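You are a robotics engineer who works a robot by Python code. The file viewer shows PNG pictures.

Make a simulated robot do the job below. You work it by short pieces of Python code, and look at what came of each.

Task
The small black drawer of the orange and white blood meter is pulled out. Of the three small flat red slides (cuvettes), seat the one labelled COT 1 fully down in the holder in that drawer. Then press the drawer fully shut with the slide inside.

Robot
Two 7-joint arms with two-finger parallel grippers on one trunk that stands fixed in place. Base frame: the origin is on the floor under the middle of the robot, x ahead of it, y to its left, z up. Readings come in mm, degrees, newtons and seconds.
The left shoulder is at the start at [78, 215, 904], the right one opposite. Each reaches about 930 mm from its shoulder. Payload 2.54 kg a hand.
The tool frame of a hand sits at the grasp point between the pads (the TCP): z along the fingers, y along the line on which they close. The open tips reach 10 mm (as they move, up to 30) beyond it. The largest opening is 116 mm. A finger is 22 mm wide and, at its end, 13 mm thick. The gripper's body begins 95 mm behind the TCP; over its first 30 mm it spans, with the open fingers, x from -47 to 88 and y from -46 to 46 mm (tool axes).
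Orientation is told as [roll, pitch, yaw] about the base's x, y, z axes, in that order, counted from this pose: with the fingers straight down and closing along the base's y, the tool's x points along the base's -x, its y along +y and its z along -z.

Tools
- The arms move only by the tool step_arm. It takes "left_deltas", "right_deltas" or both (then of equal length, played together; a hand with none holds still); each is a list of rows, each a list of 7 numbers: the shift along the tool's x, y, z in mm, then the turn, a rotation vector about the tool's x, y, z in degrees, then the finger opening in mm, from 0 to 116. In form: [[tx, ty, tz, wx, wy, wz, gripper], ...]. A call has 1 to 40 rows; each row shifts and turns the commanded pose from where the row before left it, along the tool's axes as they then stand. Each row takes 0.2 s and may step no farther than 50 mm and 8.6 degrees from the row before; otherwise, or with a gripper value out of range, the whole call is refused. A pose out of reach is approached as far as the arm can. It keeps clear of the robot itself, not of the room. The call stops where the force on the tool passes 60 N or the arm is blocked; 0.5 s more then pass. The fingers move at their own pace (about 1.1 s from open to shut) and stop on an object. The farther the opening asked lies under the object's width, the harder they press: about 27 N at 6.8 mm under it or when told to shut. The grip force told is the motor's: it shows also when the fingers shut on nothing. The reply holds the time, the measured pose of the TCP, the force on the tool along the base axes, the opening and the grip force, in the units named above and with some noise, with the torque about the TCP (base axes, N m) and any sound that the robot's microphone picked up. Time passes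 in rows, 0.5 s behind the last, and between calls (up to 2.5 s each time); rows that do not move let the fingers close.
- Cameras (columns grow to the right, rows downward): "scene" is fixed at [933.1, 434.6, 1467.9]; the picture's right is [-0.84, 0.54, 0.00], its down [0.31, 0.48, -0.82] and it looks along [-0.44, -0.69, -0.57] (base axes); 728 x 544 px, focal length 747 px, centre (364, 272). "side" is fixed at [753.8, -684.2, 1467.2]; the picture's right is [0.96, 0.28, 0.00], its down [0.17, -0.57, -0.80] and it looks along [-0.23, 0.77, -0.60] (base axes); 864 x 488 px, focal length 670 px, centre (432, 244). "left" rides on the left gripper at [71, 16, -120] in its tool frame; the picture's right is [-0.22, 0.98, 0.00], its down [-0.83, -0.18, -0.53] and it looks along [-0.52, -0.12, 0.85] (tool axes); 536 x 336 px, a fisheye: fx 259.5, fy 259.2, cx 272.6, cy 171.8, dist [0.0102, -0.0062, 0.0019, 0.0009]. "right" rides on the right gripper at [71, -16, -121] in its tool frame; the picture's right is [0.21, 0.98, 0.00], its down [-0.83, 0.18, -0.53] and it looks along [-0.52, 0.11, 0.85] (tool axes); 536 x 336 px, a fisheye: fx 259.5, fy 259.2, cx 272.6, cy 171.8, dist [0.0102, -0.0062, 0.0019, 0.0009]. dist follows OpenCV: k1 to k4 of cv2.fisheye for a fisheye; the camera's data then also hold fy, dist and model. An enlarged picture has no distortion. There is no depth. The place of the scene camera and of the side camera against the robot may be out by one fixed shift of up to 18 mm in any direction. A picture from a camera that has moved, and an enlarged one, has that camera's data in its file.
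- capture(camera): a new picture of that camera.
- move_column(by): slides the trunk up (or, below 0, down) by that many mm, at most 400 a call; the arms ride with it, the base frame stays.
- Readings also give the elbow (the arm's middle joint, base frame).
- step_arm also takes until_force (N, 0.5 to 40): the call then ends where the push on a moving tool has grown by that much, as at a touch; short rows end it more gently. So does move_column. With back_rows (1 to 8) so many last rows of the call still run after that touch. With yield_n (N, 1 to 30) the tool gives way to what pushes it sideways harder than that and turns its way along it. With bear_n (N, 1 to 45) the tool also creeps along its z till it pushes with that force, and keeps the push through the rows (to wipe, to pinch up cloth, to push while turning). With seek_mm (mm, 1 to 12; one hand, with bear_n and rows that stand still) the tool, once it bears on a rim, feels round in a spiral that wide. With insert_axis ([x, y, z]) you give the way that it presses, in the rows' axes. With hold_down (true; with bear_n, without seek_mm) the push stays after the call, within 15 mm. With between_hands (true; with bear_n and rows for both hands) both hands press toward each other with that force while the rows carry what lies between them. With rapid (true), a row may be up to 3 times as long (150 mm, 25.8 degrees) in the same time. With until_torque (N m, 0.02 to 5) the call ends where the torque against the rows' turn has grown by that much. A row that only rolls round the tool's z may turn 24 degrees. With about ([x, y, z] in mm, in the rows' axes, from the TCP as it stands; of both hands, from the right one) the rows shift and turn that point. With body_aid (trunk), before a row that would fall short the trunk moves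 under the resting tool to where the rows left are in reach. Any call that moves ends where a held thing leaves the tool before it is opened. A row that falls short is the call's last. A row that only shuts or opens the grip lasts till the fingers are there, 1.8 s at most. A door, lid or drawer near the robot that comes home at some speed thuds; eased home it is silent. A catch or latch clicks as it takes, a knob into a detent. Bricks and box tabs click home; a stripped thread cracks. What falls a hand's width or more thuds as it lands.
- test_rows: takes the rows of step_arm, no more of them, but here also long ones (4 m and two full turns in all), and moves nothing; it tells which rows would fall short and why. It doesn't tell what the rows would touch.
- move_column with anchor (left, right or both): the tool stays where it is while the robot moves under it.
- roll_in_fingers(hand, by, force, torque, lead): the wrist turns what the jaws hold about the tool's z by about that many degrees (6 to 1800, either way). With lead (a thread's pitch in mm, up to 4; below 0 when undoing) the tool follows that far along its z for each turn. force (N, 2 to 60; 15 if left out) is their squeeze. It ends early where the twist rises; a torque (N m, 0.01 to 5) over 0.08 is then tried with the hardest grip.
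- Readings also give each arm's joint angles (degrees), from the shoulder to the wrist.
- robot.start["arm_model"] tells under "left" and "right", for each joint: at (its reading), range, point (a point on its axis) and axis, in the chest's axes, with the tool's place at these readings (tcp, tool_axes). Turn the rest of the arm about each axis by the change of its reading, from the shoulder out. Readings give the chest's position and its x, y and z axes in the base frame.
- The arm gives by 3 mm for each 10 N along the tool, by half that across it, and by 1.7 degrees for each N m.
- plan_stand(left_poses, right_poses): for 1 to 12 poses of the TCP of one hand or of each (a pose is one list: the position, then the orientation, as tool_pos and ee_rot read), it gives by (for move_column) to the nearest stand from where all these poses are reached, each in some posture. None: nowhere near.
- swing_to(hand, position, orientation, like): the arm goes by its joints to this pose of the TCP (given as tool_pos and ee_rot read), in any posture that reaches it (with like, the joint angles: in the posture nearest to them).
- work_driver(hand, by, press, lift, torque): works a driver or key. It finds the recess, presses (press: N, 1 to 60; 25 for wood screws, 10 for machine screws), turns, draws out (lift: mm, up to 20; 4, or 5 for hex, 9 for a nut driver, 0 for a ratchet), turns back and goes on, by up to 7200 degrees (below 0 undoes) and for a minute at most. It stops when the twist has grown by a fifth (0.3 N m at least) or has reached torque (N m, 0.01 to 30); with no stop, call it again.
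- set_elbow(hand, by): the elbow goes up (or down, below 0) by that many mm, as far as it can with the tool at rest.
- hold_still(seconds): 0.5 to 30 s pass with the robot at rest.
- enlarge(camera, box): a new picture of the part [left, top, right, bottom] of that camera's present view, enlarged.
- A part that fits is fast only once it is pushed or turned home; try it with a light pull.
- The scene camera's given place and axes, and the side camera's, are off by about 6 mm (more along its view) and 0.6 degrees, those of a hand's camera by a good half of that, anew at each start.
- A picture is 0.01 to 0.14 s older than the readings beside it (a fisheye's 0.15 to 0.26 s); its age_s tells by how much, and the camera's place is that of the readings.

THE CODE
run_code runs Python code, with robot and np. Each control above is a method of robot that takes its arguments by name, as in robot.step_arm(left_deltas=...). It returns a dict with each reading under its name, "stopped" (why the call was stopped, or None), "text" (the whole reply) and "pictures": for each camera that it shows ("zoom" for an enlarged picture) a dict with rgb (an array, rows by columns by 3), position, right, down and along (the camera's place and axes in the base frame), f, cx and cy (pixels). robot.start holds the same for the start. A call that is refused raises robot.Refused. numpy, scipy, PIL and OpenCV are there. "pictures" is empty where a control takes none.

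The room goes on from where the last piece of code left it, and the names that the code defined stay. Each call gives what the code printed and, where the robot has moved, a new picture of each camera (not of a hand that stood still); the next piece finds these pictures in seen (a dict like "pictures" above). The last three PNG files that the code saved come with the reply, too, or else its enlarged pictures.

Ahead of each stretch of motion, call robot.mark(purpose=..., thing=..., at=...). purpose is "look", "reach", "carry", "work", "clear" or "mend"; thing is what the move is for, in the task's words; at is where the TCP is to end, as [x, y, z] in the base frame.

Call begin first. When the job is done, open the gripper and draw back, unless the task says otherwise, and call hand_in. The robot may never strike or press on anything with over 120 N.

Request:
begin()

```text
The code runs in /workdir/runs/start0.
t: 0.0
left_tool_pos: [471.9, 100.4, 1150.7]
left_ee_rot: [-0.1, 0.0, 0.0]
left_wrist_force: [-0.1, 0.6, -0.9]
left_moment: [-0.01, -0.01, 0.02]
left_opening: 116.0
left_gripper_force: 0.1
left_joint angles: [159.0, 9.3, -133.0, 54.5, -23.8, 115.2, -146.9]
left_elbow: [212.6, 256.8, 1224.0]
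right_tool_pos: [393.7, -275.6, 1116.8]
right_ee_rot: [-0.1, -0.1, 0.2]
right_wrist_force: [0.3, -0.9, 0.3]
right_moment: [-0.01, 0.02, 0.0]
right_opening: 116.2
right_gripper_force: 0.1
right_joint angles: [-6.3, 144.2, 41.1, 80.6, -34.4, 115.2, -151.6]
right_elbow: [123.8, -407.6, 1191.1]
trunk travel left (down, up): [-141.0, 148.0]
chest position: [47.1, 0.9, 905.5]
chest axes: [[1.0, 0.0004, 0.0], [-0.0004, 1.0, 0.0], [0.0, 0.0, 1.0]]
at 0 s; pictures: scene, right, left, side
```

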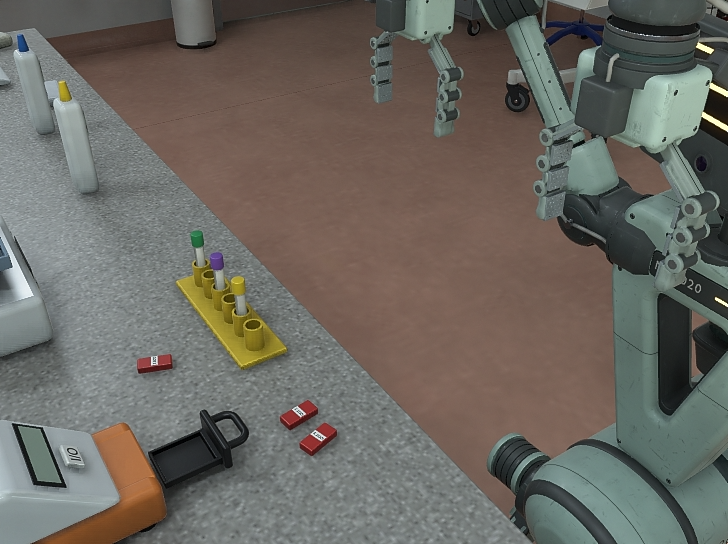

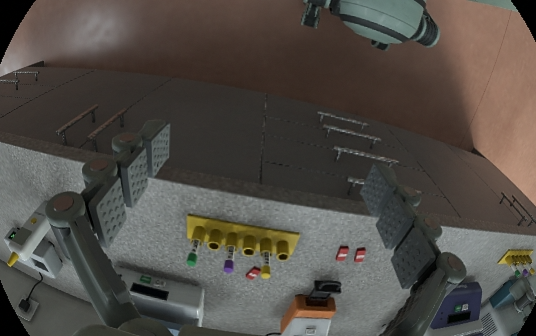

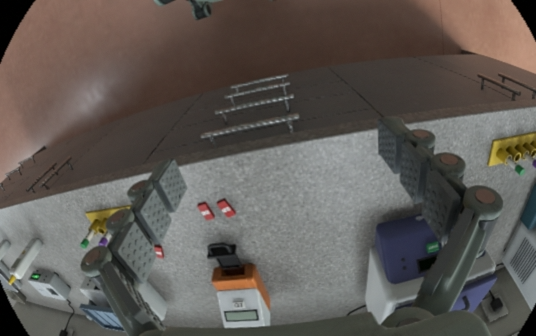

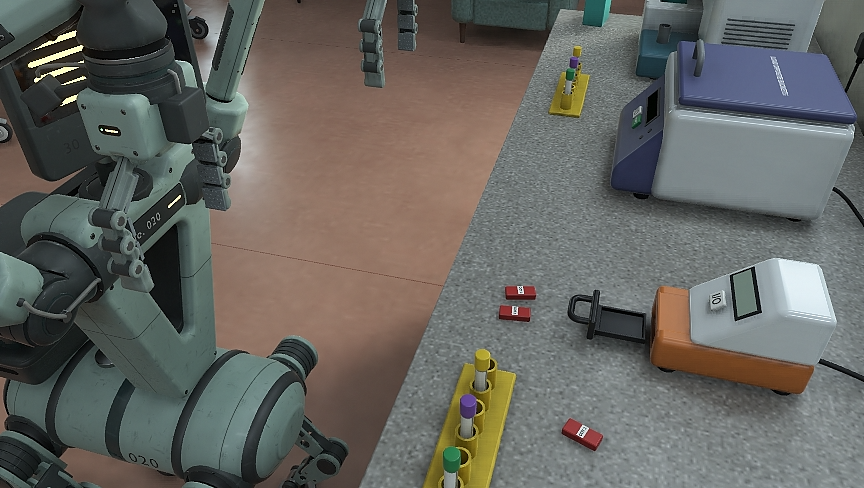

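```python
print(robot.start.keys())
for k,v in robot.start['pictures'].items():
    print(k,{a:b for a,b in v.items() if a!='rgb'})
z1=robot.enlarge(camera='scene',box=[260,385,360,465])
z2=robot.enlarge(camera='scene',box=[110,330,200,400])
z3=robot.enlarge(camera='scene',box=[130,390,270,500])
print(z1['text'])
print({a:b for a,b in z1['pictures']['zoom'].items() if a!='rgb'})
```

```text
dict_keys(['stopped', 'text', 't', 'left_tool_pos', 'left_ee_rot', 'left_wrist_force', 'left_moment', 'left_opening', 'left_gripper_force', 'left_joint angles', 'left_elbow', 'right_tool_pos', 'right_ee_rot', 'right_wrist_force', 'right_moment', 'right_opening', 'right_gripper_force', 'right_joint angles', 'right_elbow', 'trunk travel left (down, up)', 'chest position', 'chest axes', 'pictures', 'arm_model'])
scene {'position': array([ 933.1,  434.6, 1467.9]), 'right': array([-0.8425,  0.5387,  0.    ]), 'down': array([ 0.3062,  0.4788, -0.8228]), 'along': array([-0.4433, -0.6932, -0.5683]), 'f': 747.3, 'cx': 364.0, 'cy': 272.0, 'age_s': 0.021}
right {'position': array([ 324.4, -289.9, 1237.9]), 'right': array([-0.2163,  0.9763,  0.002 ]), 'down': array([0.8234, 0.1814, 0.5377]), 'along': array([ 0.5246,  0.118 , -0.8431]), 'f': 259.5, 'cx': 272.6, 'cy': 171.8, 'fy': 259.2, 'dist': array([ 0.0102, -0.0062,  0.0019,  0.0009]), 'model': 'fisheye', 'age_s': 0.24}
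left {'position': array([ 399.2,  116. , 1271.3]), 'right': array([ 2.135e-01,  9.769e-01, -5.000e-04]), 'down': array([ 0.8251, -0.1801,  0.5356]), 'along': array([ 0.5232, -0.1147, -0.8445]), 'f': 259.5, 'cx': 272.6, 'cy': 171.8, 'fy': 259.2, 'dist': array([ 0.0102, -0.0062,  0.0019,  0.0009]), 'model': 'fisheye', 'age_s': 0.213}
side {'position': array([ 753.8, -684.2, 1467.2]), 'right': array([0.9593, 0.2824, 0.    ]), 'down': array([ 0.1687, -0.573 , -0.802 ]), 'along': array([-0.2265,  0.7693, -0.5974]), 'f': 670.4, 'cx': 432.0, 'cy': 244.0, 'age_s': 0.039}
6.80 times; it has an f, cx and cy of its own
{'position': array([ 933.1,  434.6, 1467.9]), 'right': array([-0.8425,  0.5387,  0.    ]), 'down': array([ 0.3062,  0.4788, -0.8228]), 'along': array([-0.4433, -0.6932, -0.5683]), 'f': 5081.7, 'cx': 731.2, 'cy': -768.4, 'age_s': 0.021}
at 0 s; pictures: 002_zoom.png, 003_zoom.png, 004_zoom.png
```

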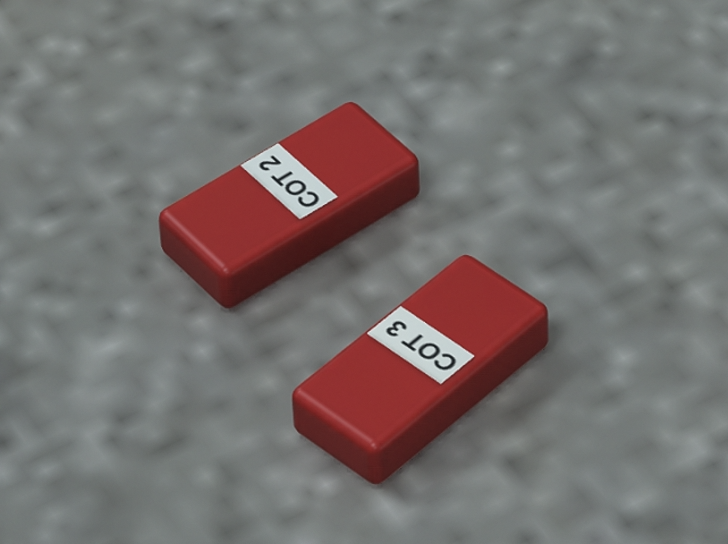

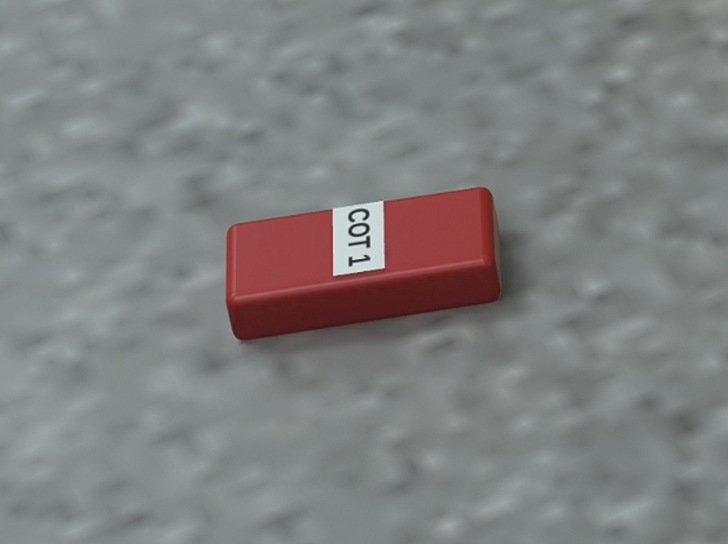

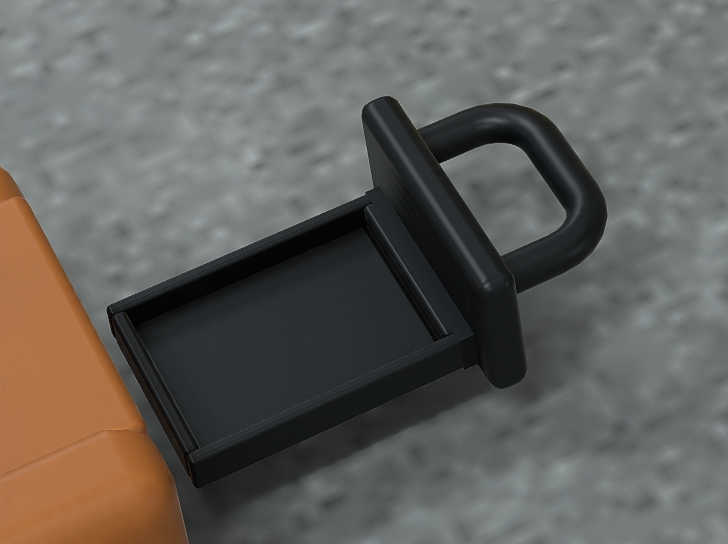

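```python
z4=robot.enlarge(camera='side',box=[530,405,636,465])
z5=robot.enlarge(camera='side',box=[555,275,697,355])
z6=robot.enlarge(camera='side',box=[465,275,571,335])
```

```text
at 0 s; pictures: 005_zoom.png, 006_zoom.png, 007_zoom.png
```

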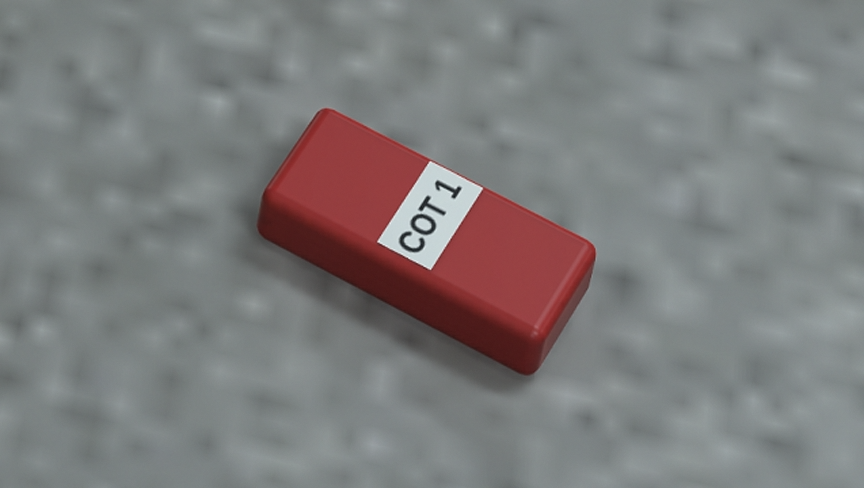

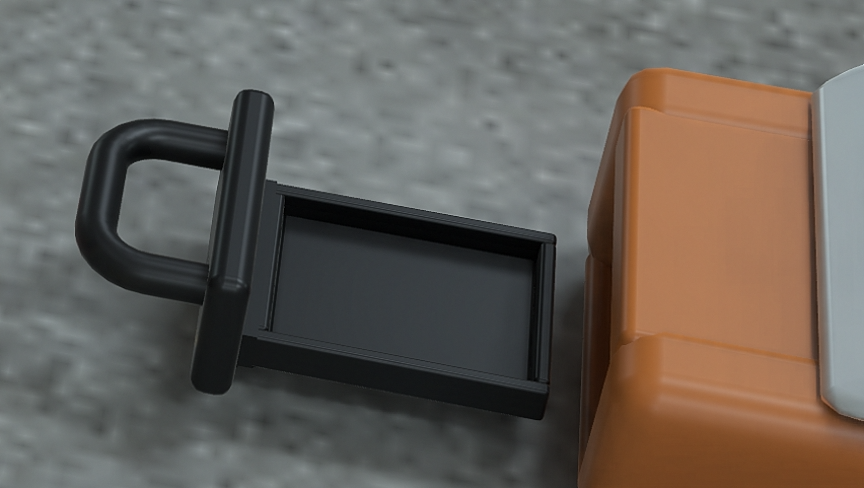

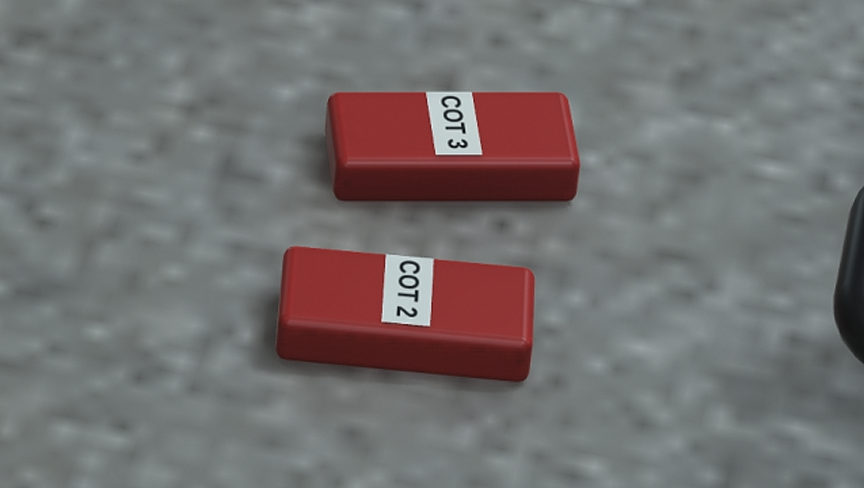

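```python
import cv2
from PIL import Image
from scipy.spatial.transform import Rotation as Rot
np.set_printoptions(precision=2,suppress=True,linewidth=150)
def P(z): return z['pictures']['zoom']
def ray(c,u,v):
    if c.get('model')=='fisheye':
        K=np.array([[c['f'],0,c['cx']],[0,c['fy'],c['cy']],[0,0,1]])
        x,y=cv2.fisheye.undistortPoints(np.array([[[u,v]]],float),K,np.array(c['dist']))[0,0]
    else:
        x=(u-c['cx'])/c['f'];y=(v-c['cy'])/c.get('fy',c['f'])
    d=c['along']+x*c['right']+y*c['down']
    return np.array(c['position'],float),d/np.linalg.norm(d)
def tri(*obs):
    A=np.zeros((3,3));b=np.zeros(3);rs=[]
    for c,uv in obs:
        o,d=ray(c,*uv);M=np.eye(3)-np.outer(d,d);A+=M;b+=M@o;rs.append((o,M))
    p=np.linalg.solve(A,b)
    return p,np.array([np.linalg.norm(M@(p-o)) for o,M in rs])
def onz(c,uv,z):
    o,d=ray(c,*uv);return o+d*(z-o[2])/d[2]
def proj(c,p):
    q=np.array(p,float)-c['position'];x,y,z=q@c['right'],q@c['down'],q@c['along']
    if c.get('model')=='fisheye':
        r=np.hypot(x,y);th=np.arctan2(r,z);k=c['dist'];td=th*(1+k[0]*th**2+k[1]*th**4+k[2]*th**6+k[3]*th**8)
        return np.array([c['cx']+c['f']*td*x/r,c['cy']+c['fy']*td*y/r])
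    return np.array([c['cx']+c['f']*x/z,c['cy']+c.get('fy',c['f'])*y/z])
lab={'1':(P(z2),[(383,201),(333,208),(384,268),(333,275)],P(z4),[(378,241),(431,269),(430,161),(483,188)]),
'2':(P(z1),[(300,219),(336,197),(241,165),(278,143)],P(z6),[(434,258),(386,254),(430,326),(382,322)]),
'3':(P(z1),[(440,383),(474,357),(367,332),(401,307)],P(z6),[(472,92),(426,92),(482,154),(436,154)])}
for k,(a,ua,b,ub) in lab.items():
    for i in range(4): print(k,*tri((a,ua[i]),(b,ub[i])))
print('slide1 corners')
for ua,ub in [((486,190),(266,194)),((231,228),(538,337)),((492,261),(326,110)),((232,297),(592,247))]:
    print(*tri((P(z2),ua),(P(z4),ub)))
def bright(c,name,g=0.5,s=1.6):
    im=(255*(c['rgb']/255.)**g).astype(np.uint8)
    im=cv2.resize(im,None,fx=s,fy=s,interpolation=cv2.INTER_CUBIC)
    Image.fromarray(im).save(name)
bright(P(z3),'a.png',s=2);bright(P(z5),'b.png',s=2)
```

```text
1 [ 778.25 -233.39  907.93] [5.55 5.55]
1 [ 784.99 -235.72  907.96] [5.51 5.51]
1 [ 783.16 -219.2   907.92] [5.6 5.6]
1 [ 789.94 -221.53  908.  ] [5.55 5.55]
2 [687.   -62.12 908.59] [5.81 5.81]
2 [679.97 -63.35 908.53] [5.96 5.96]
2 [689.16 -77.07 908.48] [5.77 5.77]
2 [682.1  -78.27 908.45] [5.78 5.78]
3 [685.59 -22.11 908.66] [5.79 5.79]
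3 [678.68 -24.03 908.46] [5.87 5.87]
3 [689.75 -36.45 908.76] [5.79 5.79]
3 [682.91 -38.32 908.56] [5.84 5.84]
slide1 corners
[ 764.13 -229.28  906.67] [5.72 5.72]
[ 798.7  -240.93  906.58] [5.48 5.48]
[ 769.37 -213.89  906.66] [5.36 5.36]
[ 803.72 -225.8   906.99] [5.34 5.34]
at 0 s; pictures: a.png, b.png
```

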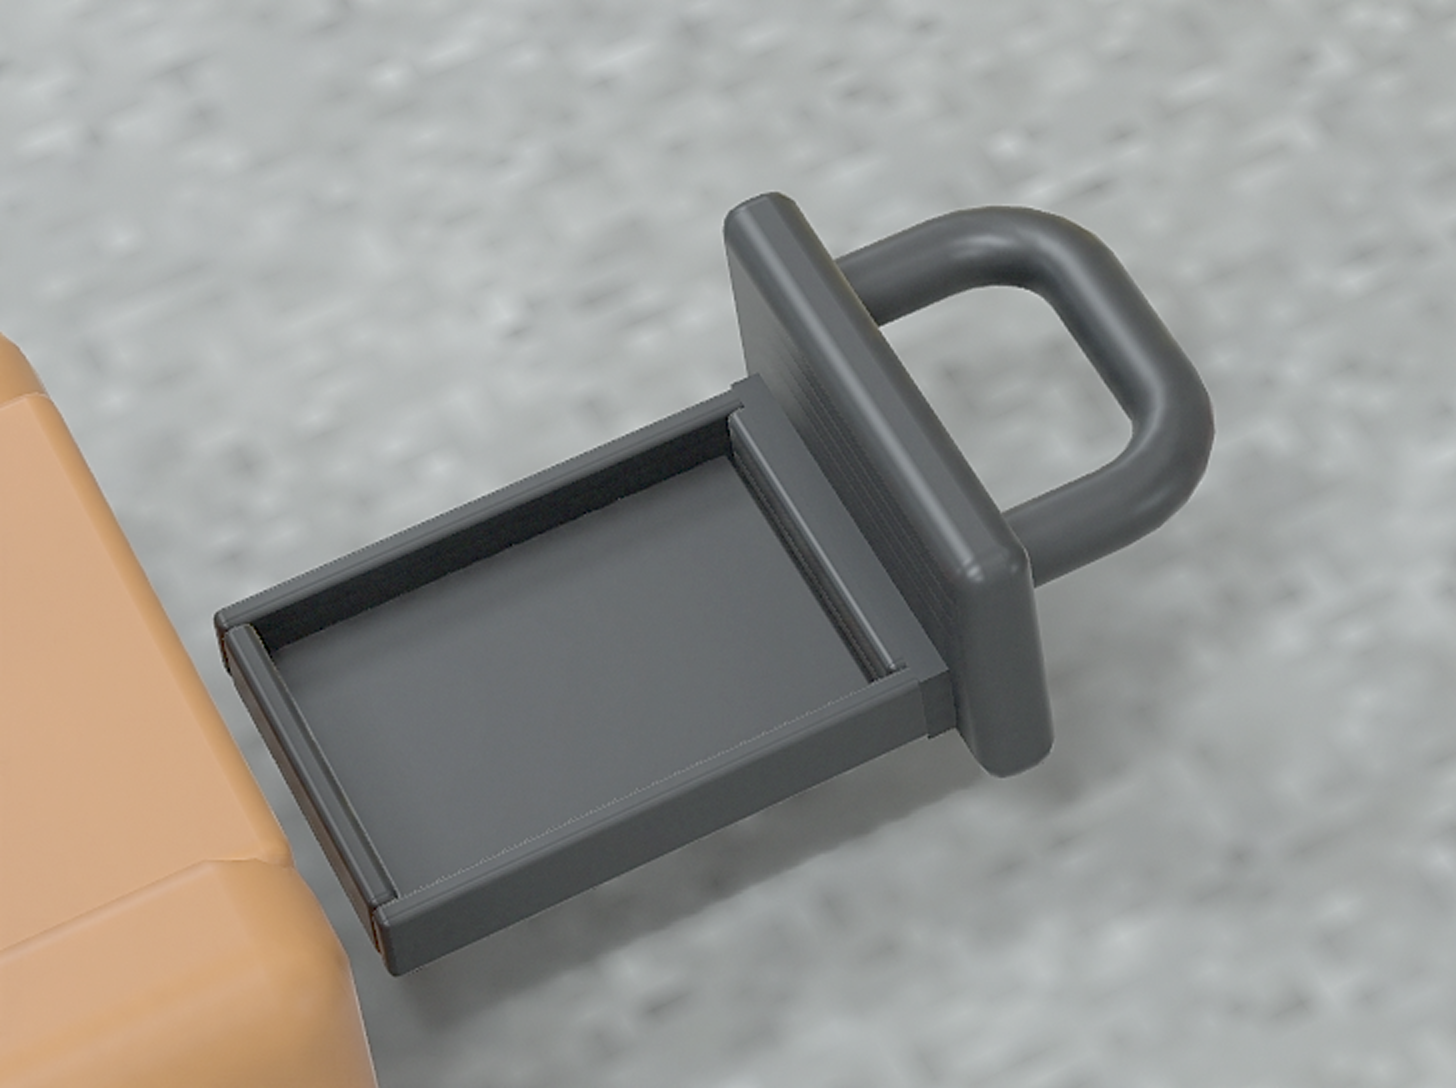

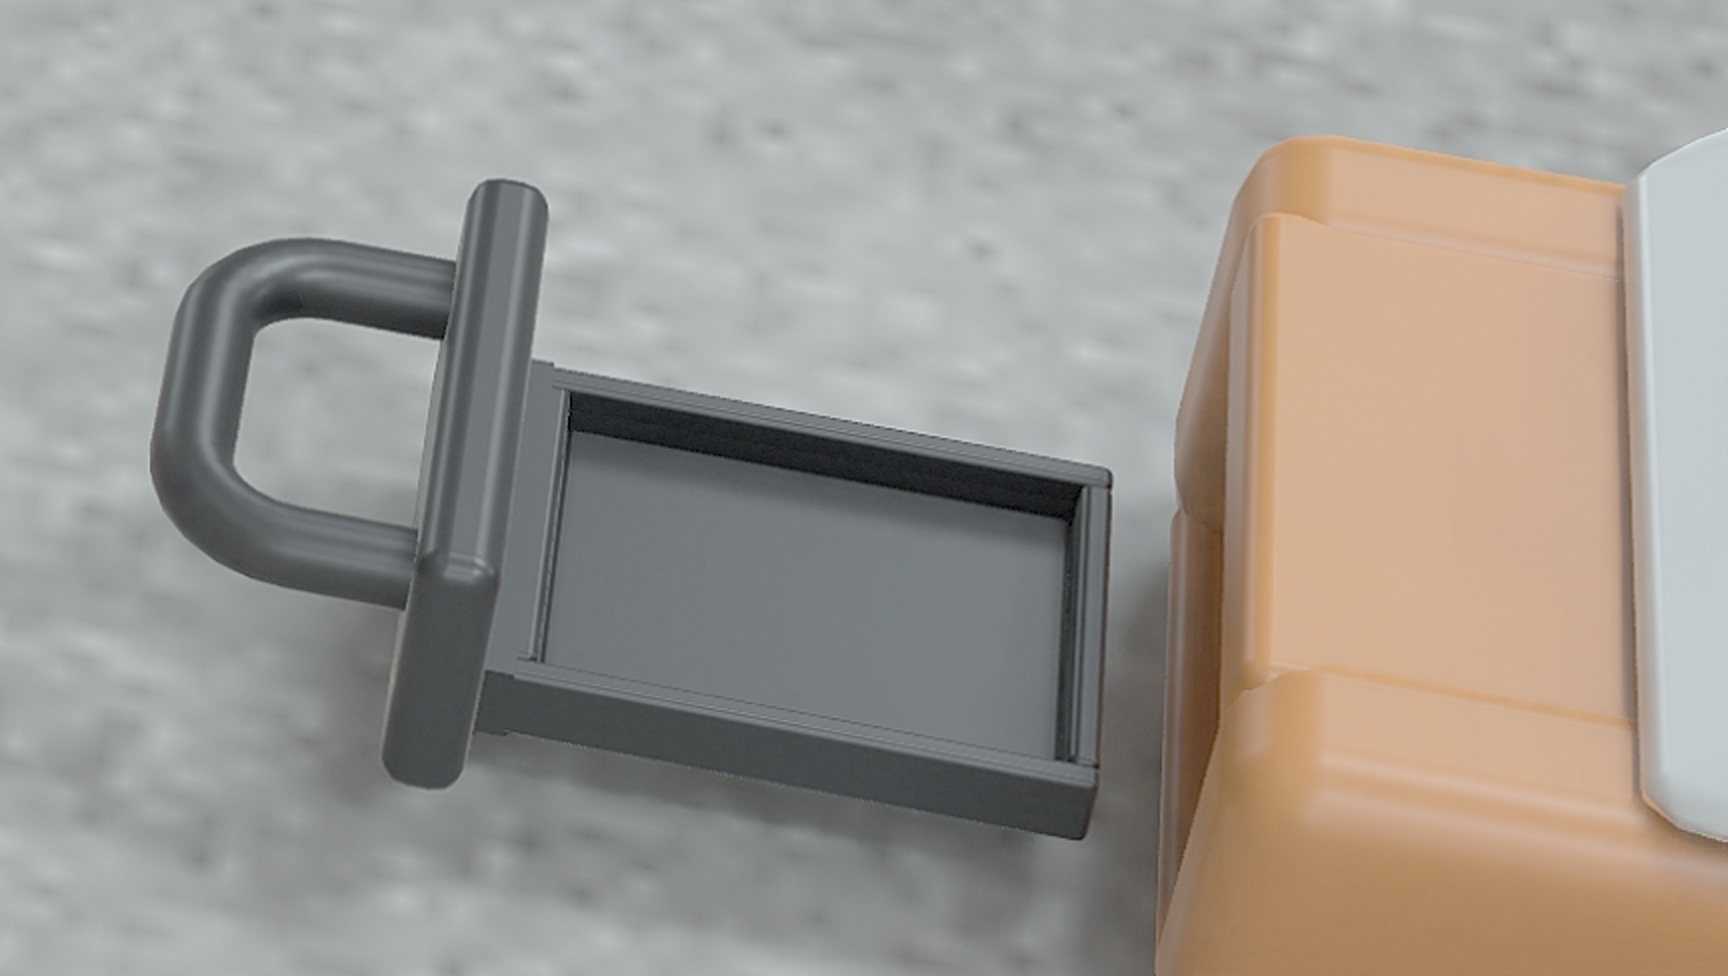

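```python
dr={'top meter -y':((216,612),(1098,778)),'top meter +y':((381,918),(1112,470)),
'neck -y':((732,385),(515,676)),'neck +y':((919,682),(554,364)),
'in top front -y':((730,415),(542,661)),'in top front +y':((884,677),(570,391)),
'in top back -y':((252,626),(1078,762)),'in top back +y':((397,897),(1088,486)),
'plate top -y':((760,200),(458,560)),'plate top +y':((992,555),(507,184)),
'handle corner -y':((1060,255),(215,525)),'handle corner +y':((1165,475),(235,295)),
'meter top -y':((40,394),(1265,664)),'meter top +y':((275,858),(1275,215))}
for k,(a,b) in dr.items():
    print(k,*tri((P(z3),np.array(a)/2),(P(z5),np.array(b)/2)))
zl=robot.enlarge(camera='left',box=[140,185,280,285])
zr=robot.enlarge(camera='right',box=[235,230,385,315])
for z in (zl,zr): print({a:b for a,b in P(z).items() if a!='rgb'})
print(robot.start['arm_model'])
```

```text
top meter -y [837.73 -87.74 921.44] [5.32 5.32]
top meter +y [837.4  -43.67 921.57] [5.31 5.31]
neck -y [783.97 -89.53 921.07] [5.5 5.5]
neck +y [783.67 -43.72 921.3 ] [5.61 5.61]
in top front -y [785.95 -86.21 920.7 ] [5.16 5.16]
in top front +y [785.83 -46.63 920.66] [5.86 5.86]
in top back -y [835.61 -85.08 920.55] [4.96 4.96]
in top back +y [835.25 -45.87 920.85] [5.23 5.23]
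plate top -y [776.6  -94.58 938.67] [5.52 5.52]
plate top +y [776.14 -38.98 939.  ] [5.73 5.73]
handle corner -y [752.42 -82.91 927.01] [3.9 3.9]
handle corner +y [753.17 -50.08 927.28] [6.85 6.85]
meter top -y [847.5  -97.37 948.06] [4.88 4.88]
meter top +y [847.42 -32.21 947.66] [5.19 5.19]
{'position': array([ 399.2,  116. , 1271.3]), 'right': array([ 0.21,  0.98, -0.  ]), 'down': array([ 0.83, -0.18,  0.54]), 'along': array([ 0.52, -0.11, -0.84]), 'f': 848.2, 'cx': 510.1, 'cy': 28.0, 'age_s': 0.213}
{'position': array([ 324.4, -289.9, 1237.9]), 'right': array([-0.22,  0.98,  0.  ]), 'down': array([0.82, 0.18, 0.54]), 'along': array([ 0.52,  0.12, -0.84]), 'f': 787.0, 'cx': 127.5, 'cy': -83.0, 'age_s': 0.24}
{'left': {'at': [159.03, 9.28, -133.02, 54.5, -23.75, 115.16, -146.88], 'range': [[-66.0, 170.0], [-23.0, 147.0], [-147.0, 147.0], [2.0, 144.0], [-164.0, 164.0], [-115.0, 115.0], [-172.0, 172.0]], 'point': [[30.0, 150.6, 0.0], [30.0, 215.0, 0.0], [67.1, 231.9, 96.8], [167.2, 257.0, 319.9], [247.6, 214.3, 382.8], [422.8, 100.2, 481.2], [422.9, 100.1, 426.2]], 'axis': [[0.0, -1.0, 0.0], [-0.9337, 0.0, 0.3579], [-0.3532, -0.1613, -0.9215], [0.6433, 0.6733, -0.3645], [-0.7581, 0.4938, -0.426], [0.5458, 0.8379, 0.0], [-0.0007, 0.0005, 1.0]], 'slides': [False, False, False, False, False, False, False], 'tcp': [423.0, 100.0, 246.3], 'tool_axes': [[-1.0, -0.0007, -0.0007], [-0.0007, 1.0, -0.0005], [0.0007, -0.0005, -1.0]]}, 'right': {'at': [-6.29, 144.24, 41.09, 80.61, -34.35, 115.16, -151.6], 'range': [[-66.0, 170.0], [-23.0, 147.0], [-147.0, 147.0], [2.0, 144.0], [-164.0, 164.0], [-115.0, 115.0], [-172.0, 172.0]], 'point': [[30.0, -150.6, 0.0], [30.0, -215.0, 0.0], [39.3, -276.4, 84.7], [76.9, -408.9, 288.3], [162.6, -375.3, 349.7], [346.5, -275.7, 448.3], [346.6, -275.6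, 393.3]], 'axis': [[0.0, -1.0, 0.0], [-0.994, 0.0, 0.1095], [0.0889, -0.5844, 0.8066], [-0.605, 0.6116, 0.5098], [0.7952, 0.4308, 0.4267], [-0.4761, 0.8794, -0.0006], [0.0018, 0.0003, -1.0]], 'slides': [False, False, False, False, False, False, False], 'tcp': [346.9, -275.6, 213.3], 'tool_axes': [[-1.0, -0.0007, -0.0018], [-0.0007, 1.0, 0.0003], [0.0018, 0.0003, -1.0]]}}
at 0 s; pictures: 008_zoom.png, 009_zoom.png
```

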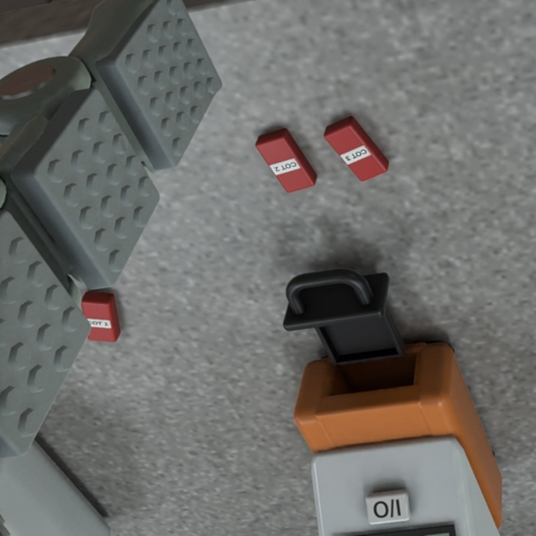

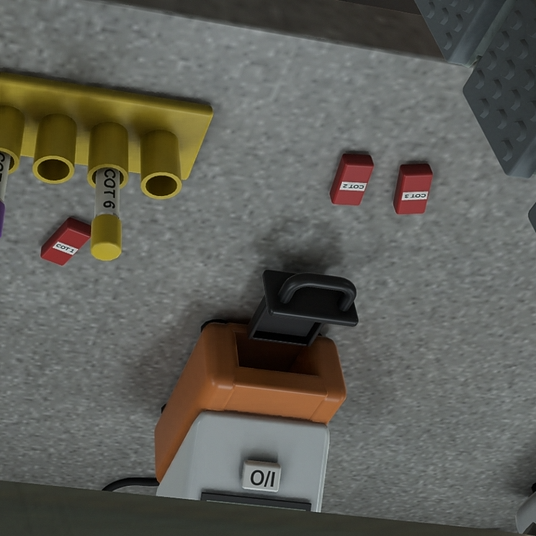

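```python
for k,a,b in [('1',(100,323),(65,248)),('2',(285,167),(352,186)),('3',(356,155),(414,196)),('btn',(388,509),(262,478))]:
    print(k,*tri((P(zl),a),(P(zr),b)))
S0=robot.start['pictures']
for k,a,b in [('yellow cap',(238,280),(482,353)),('purple',(216,256),(468,399)),('green',(196,234),(451,453)),('btn',(73,455),(717,299))]:
    print(k,*tri((S0['scene'],a),(S0['side'],b)))
f1=robot.enlarge(camera='side',box=[70,190,230,300])
f2=robot.enlarge(camera='scene',box=[355,25,485,145])
f3=robot.enlarge(camera='scene',box=[515,120,728,300])
```

```text
1 [ 776.37 -230.12  922.14] [1.42 1.42]
2 [678.48 -70.82 922.55] [1.52 1.52]
3 [678.71 -30.41 922.66] [1.72 1.72]
btn [896.52 -69.1  992.31] [0.89 0.89]
yellow cap [ 675.29 -222.47  982.33] [6.47 6.47]
purple [ 676.06 -282.38  981.77] [6.59 6.59]
green [ 676.44 -342.95  981.  ] [6.82 6.82]
btn [902.64 -63.64 978.54] [4.98 4.98]
at 0 s; pictures: 010_zoom.png, 011_zoom.png, 012_zoom.png
```

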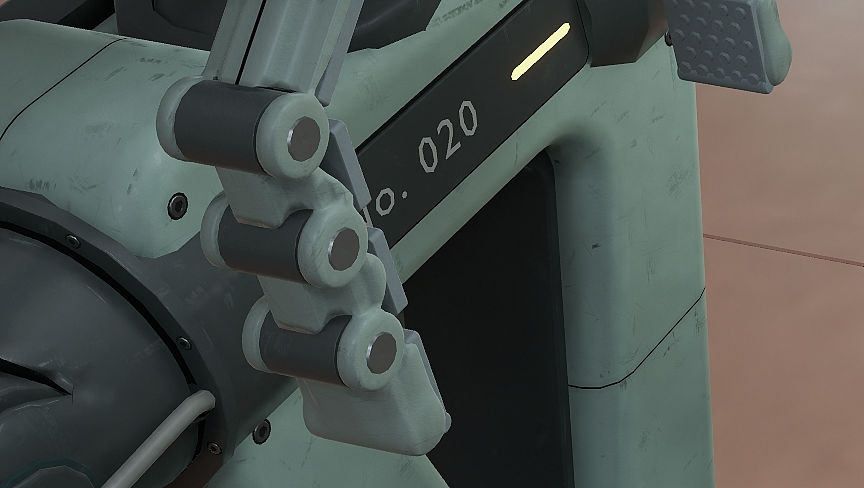

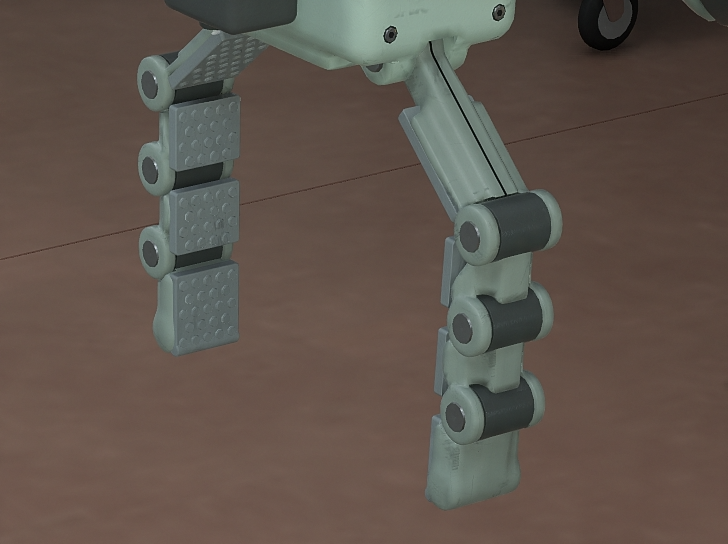

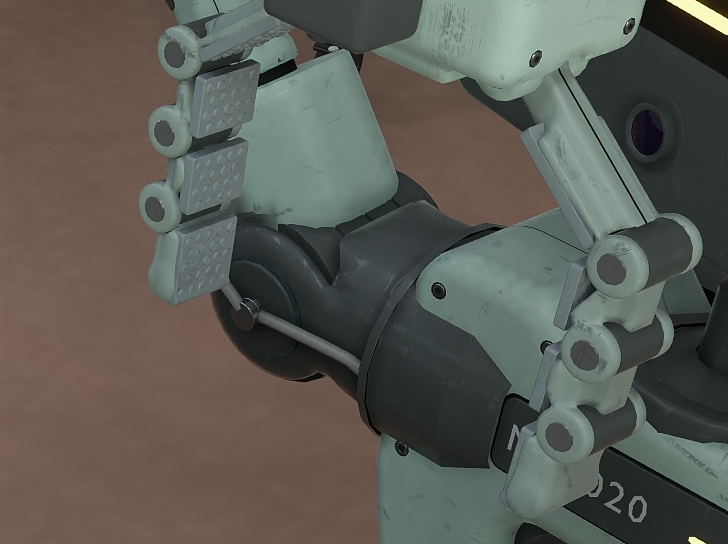

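```python
from scipy.optimize import least_squares
R0=np.diag([-1.,1,-1])
def Rm(rpy): return Rot.from_euler('xyz',rpy,degrees=True).as_matrix()@R0
def rpy(R): return Rot.from_matrix(R@R0.T).as_euler('xyz',degrees=True)
f4=robot.enlarge(camera='side',box=[340,20,460,95])
OBS=[] # (cam name, pic, point name, uv, sigma px)
for k,(a,ua,b,ub) in lab.items():
    for i in range(4):
        OBS+= [('scene',a,f'L{k}{i}',ua[i],1.5),('side',b,f'L{k}{i}',ub[i],1.5)]
    OBS+=[('scene',a,f'C{k}',np.mean(ua,0),1),('side',b,f'C{k}',np.mean(ub,0),1)]
for k in ['top meter -y','top meter +y','neck -y','neck +y']:
    a,b=dr[k];OBS+=[('scene',P(z3),k,np.array(a)/2,1.5),('side',P(z5),k,np.array(b)/2,1.5)]
for k,a,b in [('C1',(100,323),(65,248)),('C2',(285,167),(352,186)),('C3',(356,155),(414,196)),('btn',(388,509),(262,478))]:
    OBS+=[('left',P(zl),k,a,2),('right',P(zr),k,b,2)]
OBS+=[('scene',S0['scene'],'btn',(73,455),1),('side',S0['side'],'btn',(717,299),1)]
st=robot.start
def tp(s,h,v): return np.array(s[h+'_tool_pos'])+Rm(s[h+'_ee_rot'])@np.array(v,float)
for c,h,v,uv in [(P(f2),'right',(-10,-58,10),(180,355)),(P(f2),'right',(10,-58,10),(239,339)),(P(f3),'left',(-10,-58,10),(176,305)),(P(f3),'left',(10,-58,10),(228,283)),(P(f1),'right',(10,58,10),(679,78)),(P(f1),'right',(-10,58,10),(769,94)),(P(f4),'left',(10,58,10),None),(P(f4),'left',(-10,58,10),None)]:
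    print(h,v,proj(c,tp(st,h,v)),uv)
for t in (0,10,15,20,25,30):
    a=Rm([0,-t,-19]);b=Rm([0,-t,0])
    pa=np.array([778,-229,915])-a[:,2]*28;pb=np.array([805,-67,934])-b[:,2]*28
    r=robot.plan_stand(right_poses=[[*pa,0,-t,-19],[*pb,0,-t,0],[*(pb+[0,0,45]),0,-t,0]])
    print(t,r['text'])
```

```text
right (-10, -58, 10) [221.66 308.41] (180, 355)
right (10, -58, 10) [278.69 294.64] (239, 339)
left (-10, -58, 10) [207.63 264.33] (176, 305)
left (10, -58, 10) [257.01 246.18] (228, 283)
right (10, 58, 10) [673.32  55.85] (679, 78)
right (-10, 58, 10) [753.76  69.63] (769, 94)
left (10, 58, 10) [438.39 161.94] None
left (-10, 58, 10) [529.87 171.72] None
0 by: None
10 by: None
15 by: None
20 by: None
25 by: None
30 by: 100.0
at 0 s; pictures: scene, side, 013_zoom.png
```

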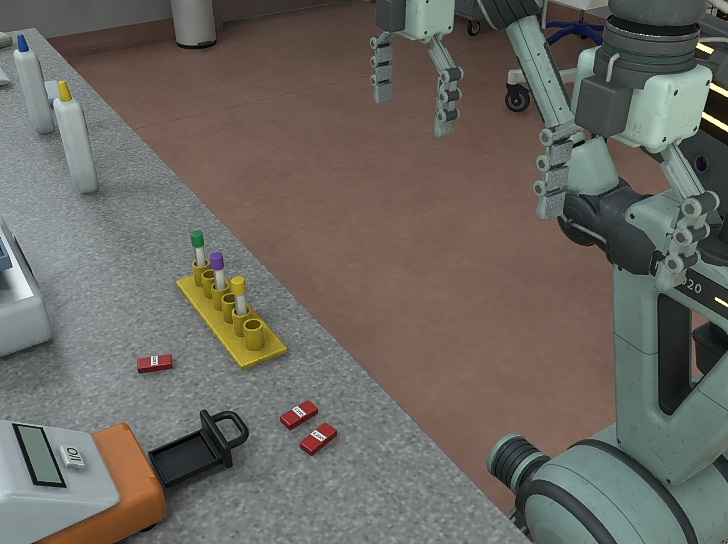

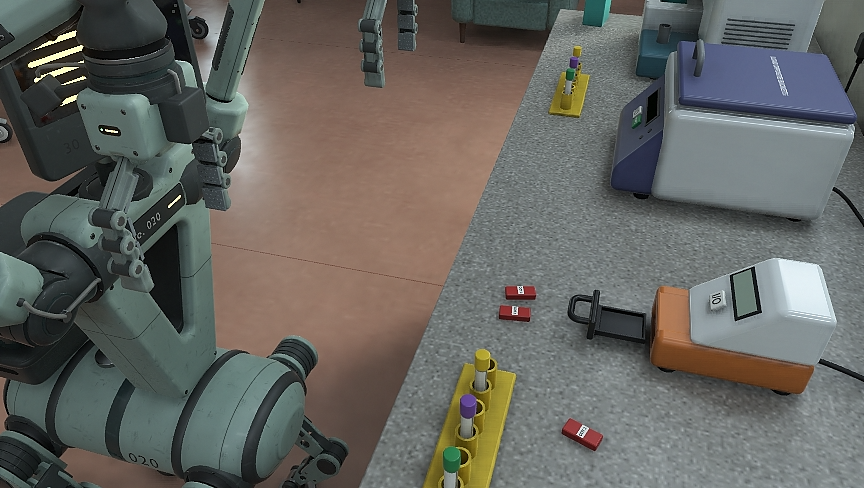

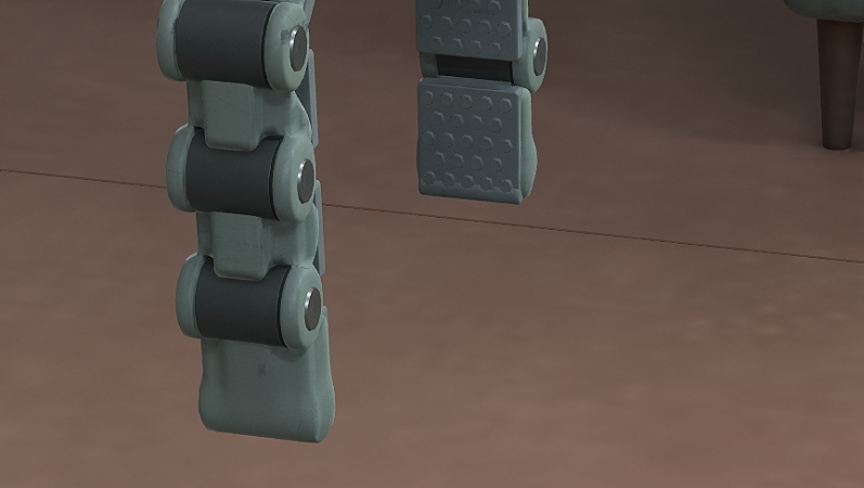

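```python
KN=[]
for n,c,h,v,uv in [('scene',P(f2),'right',(-11,-58,10),(179,356)),('scene',P(f2),'right',(11,-58,10),(240,340)),('scene',P(f3),'left',(-11,-58,10),(175,306)),('scene',P(f3),'left',(11,-58,10),(229,284)),('side',P(f1),'right',(11,58,10),(679,79)),('side',P(f1),'right',(-11,58,10),(769,95)),('side',P(f4),'left',(11,58,10),(418,194)),('side',P(f4),'left',(-11,58,10),(520,205))]:
    KN.append((n,c,tp(st,h,v),uv))
CN=['scene','side','left','right']
def corr(c,x):
    B=np.stack([c['right'],c['down'],c['along']],1)
    B2=B@Rot.from_rotvec(np.radians(x[3:6])).as_matrix()
    d=dict(c);d['position']=c['position']+B@x[:3];d['right'],d['down'],d['along']=B2.T
    return d
def BA(verbose=True):
    names=sorted({o[2] for o in OBS})
    p0=np.array([tri(*[(o[1],o[3]) for o in OBS if o[2]==n])[0] for n in names])
    def res(x):
        cam={n:x[6*i:6*i+6] for i,n in enumerate(CN)};sh=x[24:27];pts=dict(zip(names,x[27:].reshape(-1,3)))
        r=[sh/10]
        for n in CN[:2]:
            c=S0[n];B=np.stack([c['right'],c['down'],c['along']],1)
            r+=[(cam[n][:3]-B.T@sh)/np.array([3.5,3.5,6]),cam[n][3:]/0.35]
        for n in CN[2:]: r+=[cam[n][:3]/2.2,cam[n][3:]/0.25]
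        for n,c,k,uv,s in OBS: r.append((proj(corr(c,cam[n]),pts[k])-uv)/s)
        for n,c,p,uv in KN:
            s=c['f']/np.linalg.norm(p-c['position'])*(1.0 if n in CN[:2] else 0.4)
            r.append((proj(corr(c,cam[n]),p)-uv)/s)
        r.append(np.array([pts['C1'][2]-pts['C2'][2],pts['C1'][2]-pts['C3'][2]])/0.2)
        return np.concatenate(r)
    s=least_squares(res,np.concatenate([np.zeros(27),p0.ravel()]))
    cam={n:s.x[6*i:6*i+6] for i,n in enumerate(CN)};pts=dict(zip(names,s.x[27:].reshape(-1,3)))
    sd=np.sqrt(np.diag(np.linalg.inv(s.jac.T@s.jac)))
    if verbose:
        print('cost',s.cost,len(s.fun),s.x[24:27])
        for n in CN: print(n,cam[n])
        for i,n in enumerate(names): print(n,pts[n],sd[27+3*i:30+3*i])
    return cam,pts
CAM,PT=BA()
def T2(a,ua,b,ub): return tri((corr(a,CAM['scene']),ua),(corr(b,CAM['side']),ub))
for k,(a,b) in dr.items(): print(k,*T2(P(z3),np.array(a)/2,P(z5),np.array(b)/2))
print('tube',*T2(S0['scene'],(238,280),S0['side'],(482,353)))
for t in (15,20,22,24,26,28,30):
    a=Rm([0,t,161]);b=Rm([0,t,180])
    pa=np.array([778,-229,921])-a[:,2]*28;pb=np.array([805,-67,939])-b[:,2]*28
    print(t,a[:,2],[robot.plan_stand(right_poses=[q])['text'] for q in ([*pa,0,t,161],[*pb,0,t,180],[*(pb+[0,0,30]),0,t,180])])
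```

```text
cost 7.68477129030296 141 [-4.25 -3.77  9.  ]
scene [  2.25 -12.25  -5.36   0.01   0.44   0.36]
side [-5.56 -4.15 -7.6   0.01  0.47  0.25]
left [-0.21  0.6   1.26  0.07  0.01 -0.04]
right [-1.13 -1.76  1.11  0.18 -0.15 -0.05]
C1 [ 779.2  -232.24  917.42] [1.19 1.15 1.13]
C2 [681.  -72.3 917.4] [0.91 0.92 1.1 ]
C3 [681.05 -32.08 917.44] [0.92 0.93 1.12]
L10 [ 773.31 -238.06  917.46] [1.18 1.16 1.16]
L11 [ 780.04 -240.53  917.51] [1.2  1.17 1.17]
L12 [ 778.35 -223.92  917.4 ] [1.19 1.16 1.17]
L13 [ 785.12 -226.38  917.51] [1.21 1.17 1.17]
L20 [683.53 -64.23 917.51] [0.93 0.94 1.11]
L21 [676.47 -65.33 917.44] [0.91 0.93 1.1 ]
L22 [685.56 -79.3  917.42] [0.93 0.94 1.1 ]
L23 [678.47 -80.37 917.38] [0.91 0.93 1.1 ]
L30 [682.5  -23.97 917.52] [0.93 0.95 1.14]
L31 [675.56 -25.77 917.33] [0.92 0.94 1.13]
L32 [686.53 -38.47 917.65] [0.94 0.95 1.13]
L33 [679.66 -40.22 917.44] [0.92 0.94 1.12]
btn [899.49 -70.27 987.84] [1.57 1.47 1.4 ]
neck +y [780.51 -47.59 930.22] [1.18 1.16 1.23]
neck -y [780.38 -93.67 930.13] [1.18 1.16 1.2 ]
top meter +y [834.34 -48.58 930.48] [1.33 1.27 1.32]
top meter -y [834.24 -92.92 930.5 ] [1.33 1.27 1.28]
top meter -y [834.21 -92.98 930.45] [0.06 0.06]
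top meter +y [834.31 -48.64 930.42] [0.09 0.09]
neck -y [780.34 -93.73 930.08] [0.1 0.1]
neck +y [780.48 -47.65 930.17] [0.01 0.01]
in top front -y [782.35 -90.42 929.7 ] [0.43 0.43]
in top front +y [782.62 -50.62 929.54] [0.27 0.27]
in top back -y [832.11 -90.25 929.56] [0.43 0.43]
in top back +y [832.14 -50.8  929.7 ] [0.18 0.18]
plate top -y [772.89 -98.7  947.73] [0.11 0.11]
plate top +y [772.96 -42.75 947.91] [0.1 0.1]
handle corner -y [748.8  -86.45 936.02] [1.81 1.81]
handle corner +y [749.86 -53.45 936.18] [1.16 1.16]
meter top -y [ 843.85 -102.98  957.19] [0.45 0.45]
meter top +y [844.42 -37.4  956.51] [0.16 0.16]
tube [ 670.19 -225.12  991.63] [0.55 0.55]
15 [ 0.24 -0.08 -0.97] ['by: None', 'by: None', 'by: None']
20 [ 0.32 -0.11 -0.94] ['by: 100.0', 'by: None', 'by: None']
22 [ 0.35 -0.12 -0.93] ['by: 100.0', 'by: None', 'by: None']
24 [ 0.38 -0.13 -0.91] ['by: 100.0', 'by: None', 'by: None']
26 [ 0.41 -0.14 -0.9 ] ['by: 100.0', 'by: 100.0', 'by: None']
28 [ 0.44 -0.15 -0.88] ['by: 100.0', 'by: 100.0', 'by: 100.0']
30 [ 0.47 -0.16 -0.87] ['by: 100.0', 'by: 100.0', 'by: 100.0']
at 0 s; pictures: scene, side
```

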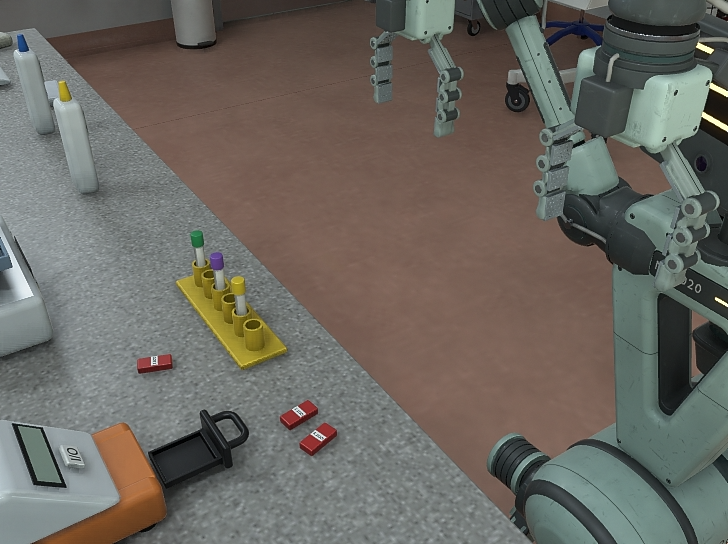

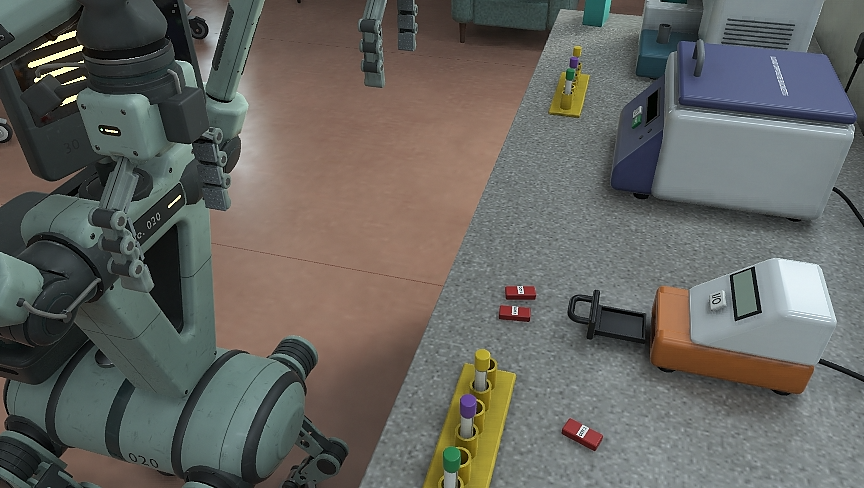

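```python
def redmask(c):
    im=c['rgb'].astype(float);m=((im[...,0]>1.45*im[...,1])&(im[...,0]>1.45*im[...,2])&(im[...,0]>35)&(im[...,1]<1.35*im[...,2]+6)).astype(np.uint8)
    return m
def contour(c,near):
    m=redmask(c);n,l,s,ce=cv2.connectedComponentsWithStats(m)
    pts=np.argwhere(m>0)[:,::-1]
    return cv2.convexHull(pts.astype(np.float32))[:,0]
DIRS=np.stack([np.cos(np.linspace(0,2*np.pi,72,endpoint=False)),np.sin(np.linspace(0,2*np.pi,72,endpoint=False))],1)
def boxsup(c,cen,R,dim,r):
    cs=np.array([[i,j,k] for i in(-1,1) for j in(-1,1) for k in(-1,1)])*(np.array(dim)/2-r)
    ps=cen+cs@R.T;uv=np.array([proj(c,p) for p in ps]);rp=r*c['f']/((cen-c['position'])@c['along'])
    return (uv@DIRS.T).max(0)+rp
cs=[corr(P(z2),CAM['scene']),corr(P(z4),CAM['side'])]
sup=[(contour(c,None)@DIRS.T).max(0)+0.3 for c in cs]
def rs(x): return np.concatenate([boxsup(c,x[:3],Rot.from_euler('z',x[3],degrees=True).as_matrix(),x[4:7],x[7])-s for c,s in zip(cs,sup)]+[[(x[2]+x[6]/2-PT['C1'][2]+0.2)*5]])
s=least_squares(rs,[779,-232,912,-19,38,17,10,1.5]);print(s.x,np.std(s.fun));SL=s.x
c3=corr(P(z3),CAM['scene']);c5=corr(P(z5),CAM['side'])
def ony(c,uv,y):
    o,d=ray(c,*uv);return o+d*(y-o[1])/d[1]
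print('floor',ony(c3,(729/2,456/2),-90.4),ony(c3,(272/2,652/2),-90.4),ony(c5,(570/2,431/2),-50.7),ony(c5,(1070/2,521/2),-50.7))
print('tray bottom',ony(c3,(930/2,738/2),-47.6),ony(c5,(508/2,735/2),-93.7))
print('plate bottom',ony(c5,(420/2,787/2),-100.5))
for t in (20,22,24,25,26,28):
    b=Rm([0,t,180]);
    for dz in (0,30):
        w=np.array([805,-67,939+dz])-b[:,2]*(28+235)
        print(t,dz,[round(np.linalg.norm(w-[77,-214,904+u]),1) for u in (100,130,145)])
```

```text
[ 779.19 -232.26  912.66  -19.63   38.07   17.94    8.86    1.64] 0.4054996656300116
floor [782.75 -90.4  924.3 ] [830.37 -90.4  924.85] [783.13 -50.7  924.52] [831.51 -50.7  924.71]
tray bottom [780.33 -47.6  922.14] [780.9  -93.7  922.34]
plate bottom [ 773.54 -100.5   919.86]
20 0 [np.float64(679.6), np.float64(672.2), np.float64(669.0)]
20 30 [np.float64(688.3), np.float64(679.6), np.float64(675.8)]
22 0 [np.float64(670.7), np.float64(663.3), np.float64(660.1)]
22 30 [np.float64(679.3), np.float64(670.7), np.float64(666.9)]
24 0 [np.float64(661.8), np.float64(654.5), np.float64(651.3)]
24 30 [np.float64(670.4), np.float64(661.8), np.float64(658.0)]
25 0 [np.float64(657.4), np.float64(650.1), np.float64(647.0)]
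25 30 [np.float64(665.9), np.float64(657.4), np.float64(653.6)]
26 0 [np.float64(653.0), np.float64(645.8), np.float64(642.6)]
26 30 [np.float64(661.5), np.float64(653.0), np.float64(649.2)]
28 0 [np.float64(644.2), np.float64(637.1), np.float64(634.0)]
28 30 [np.float64(652.7), np.float64(644.2), np.float64(640.5)]
at 0 s; pictures: none, as the robot has not moved
```

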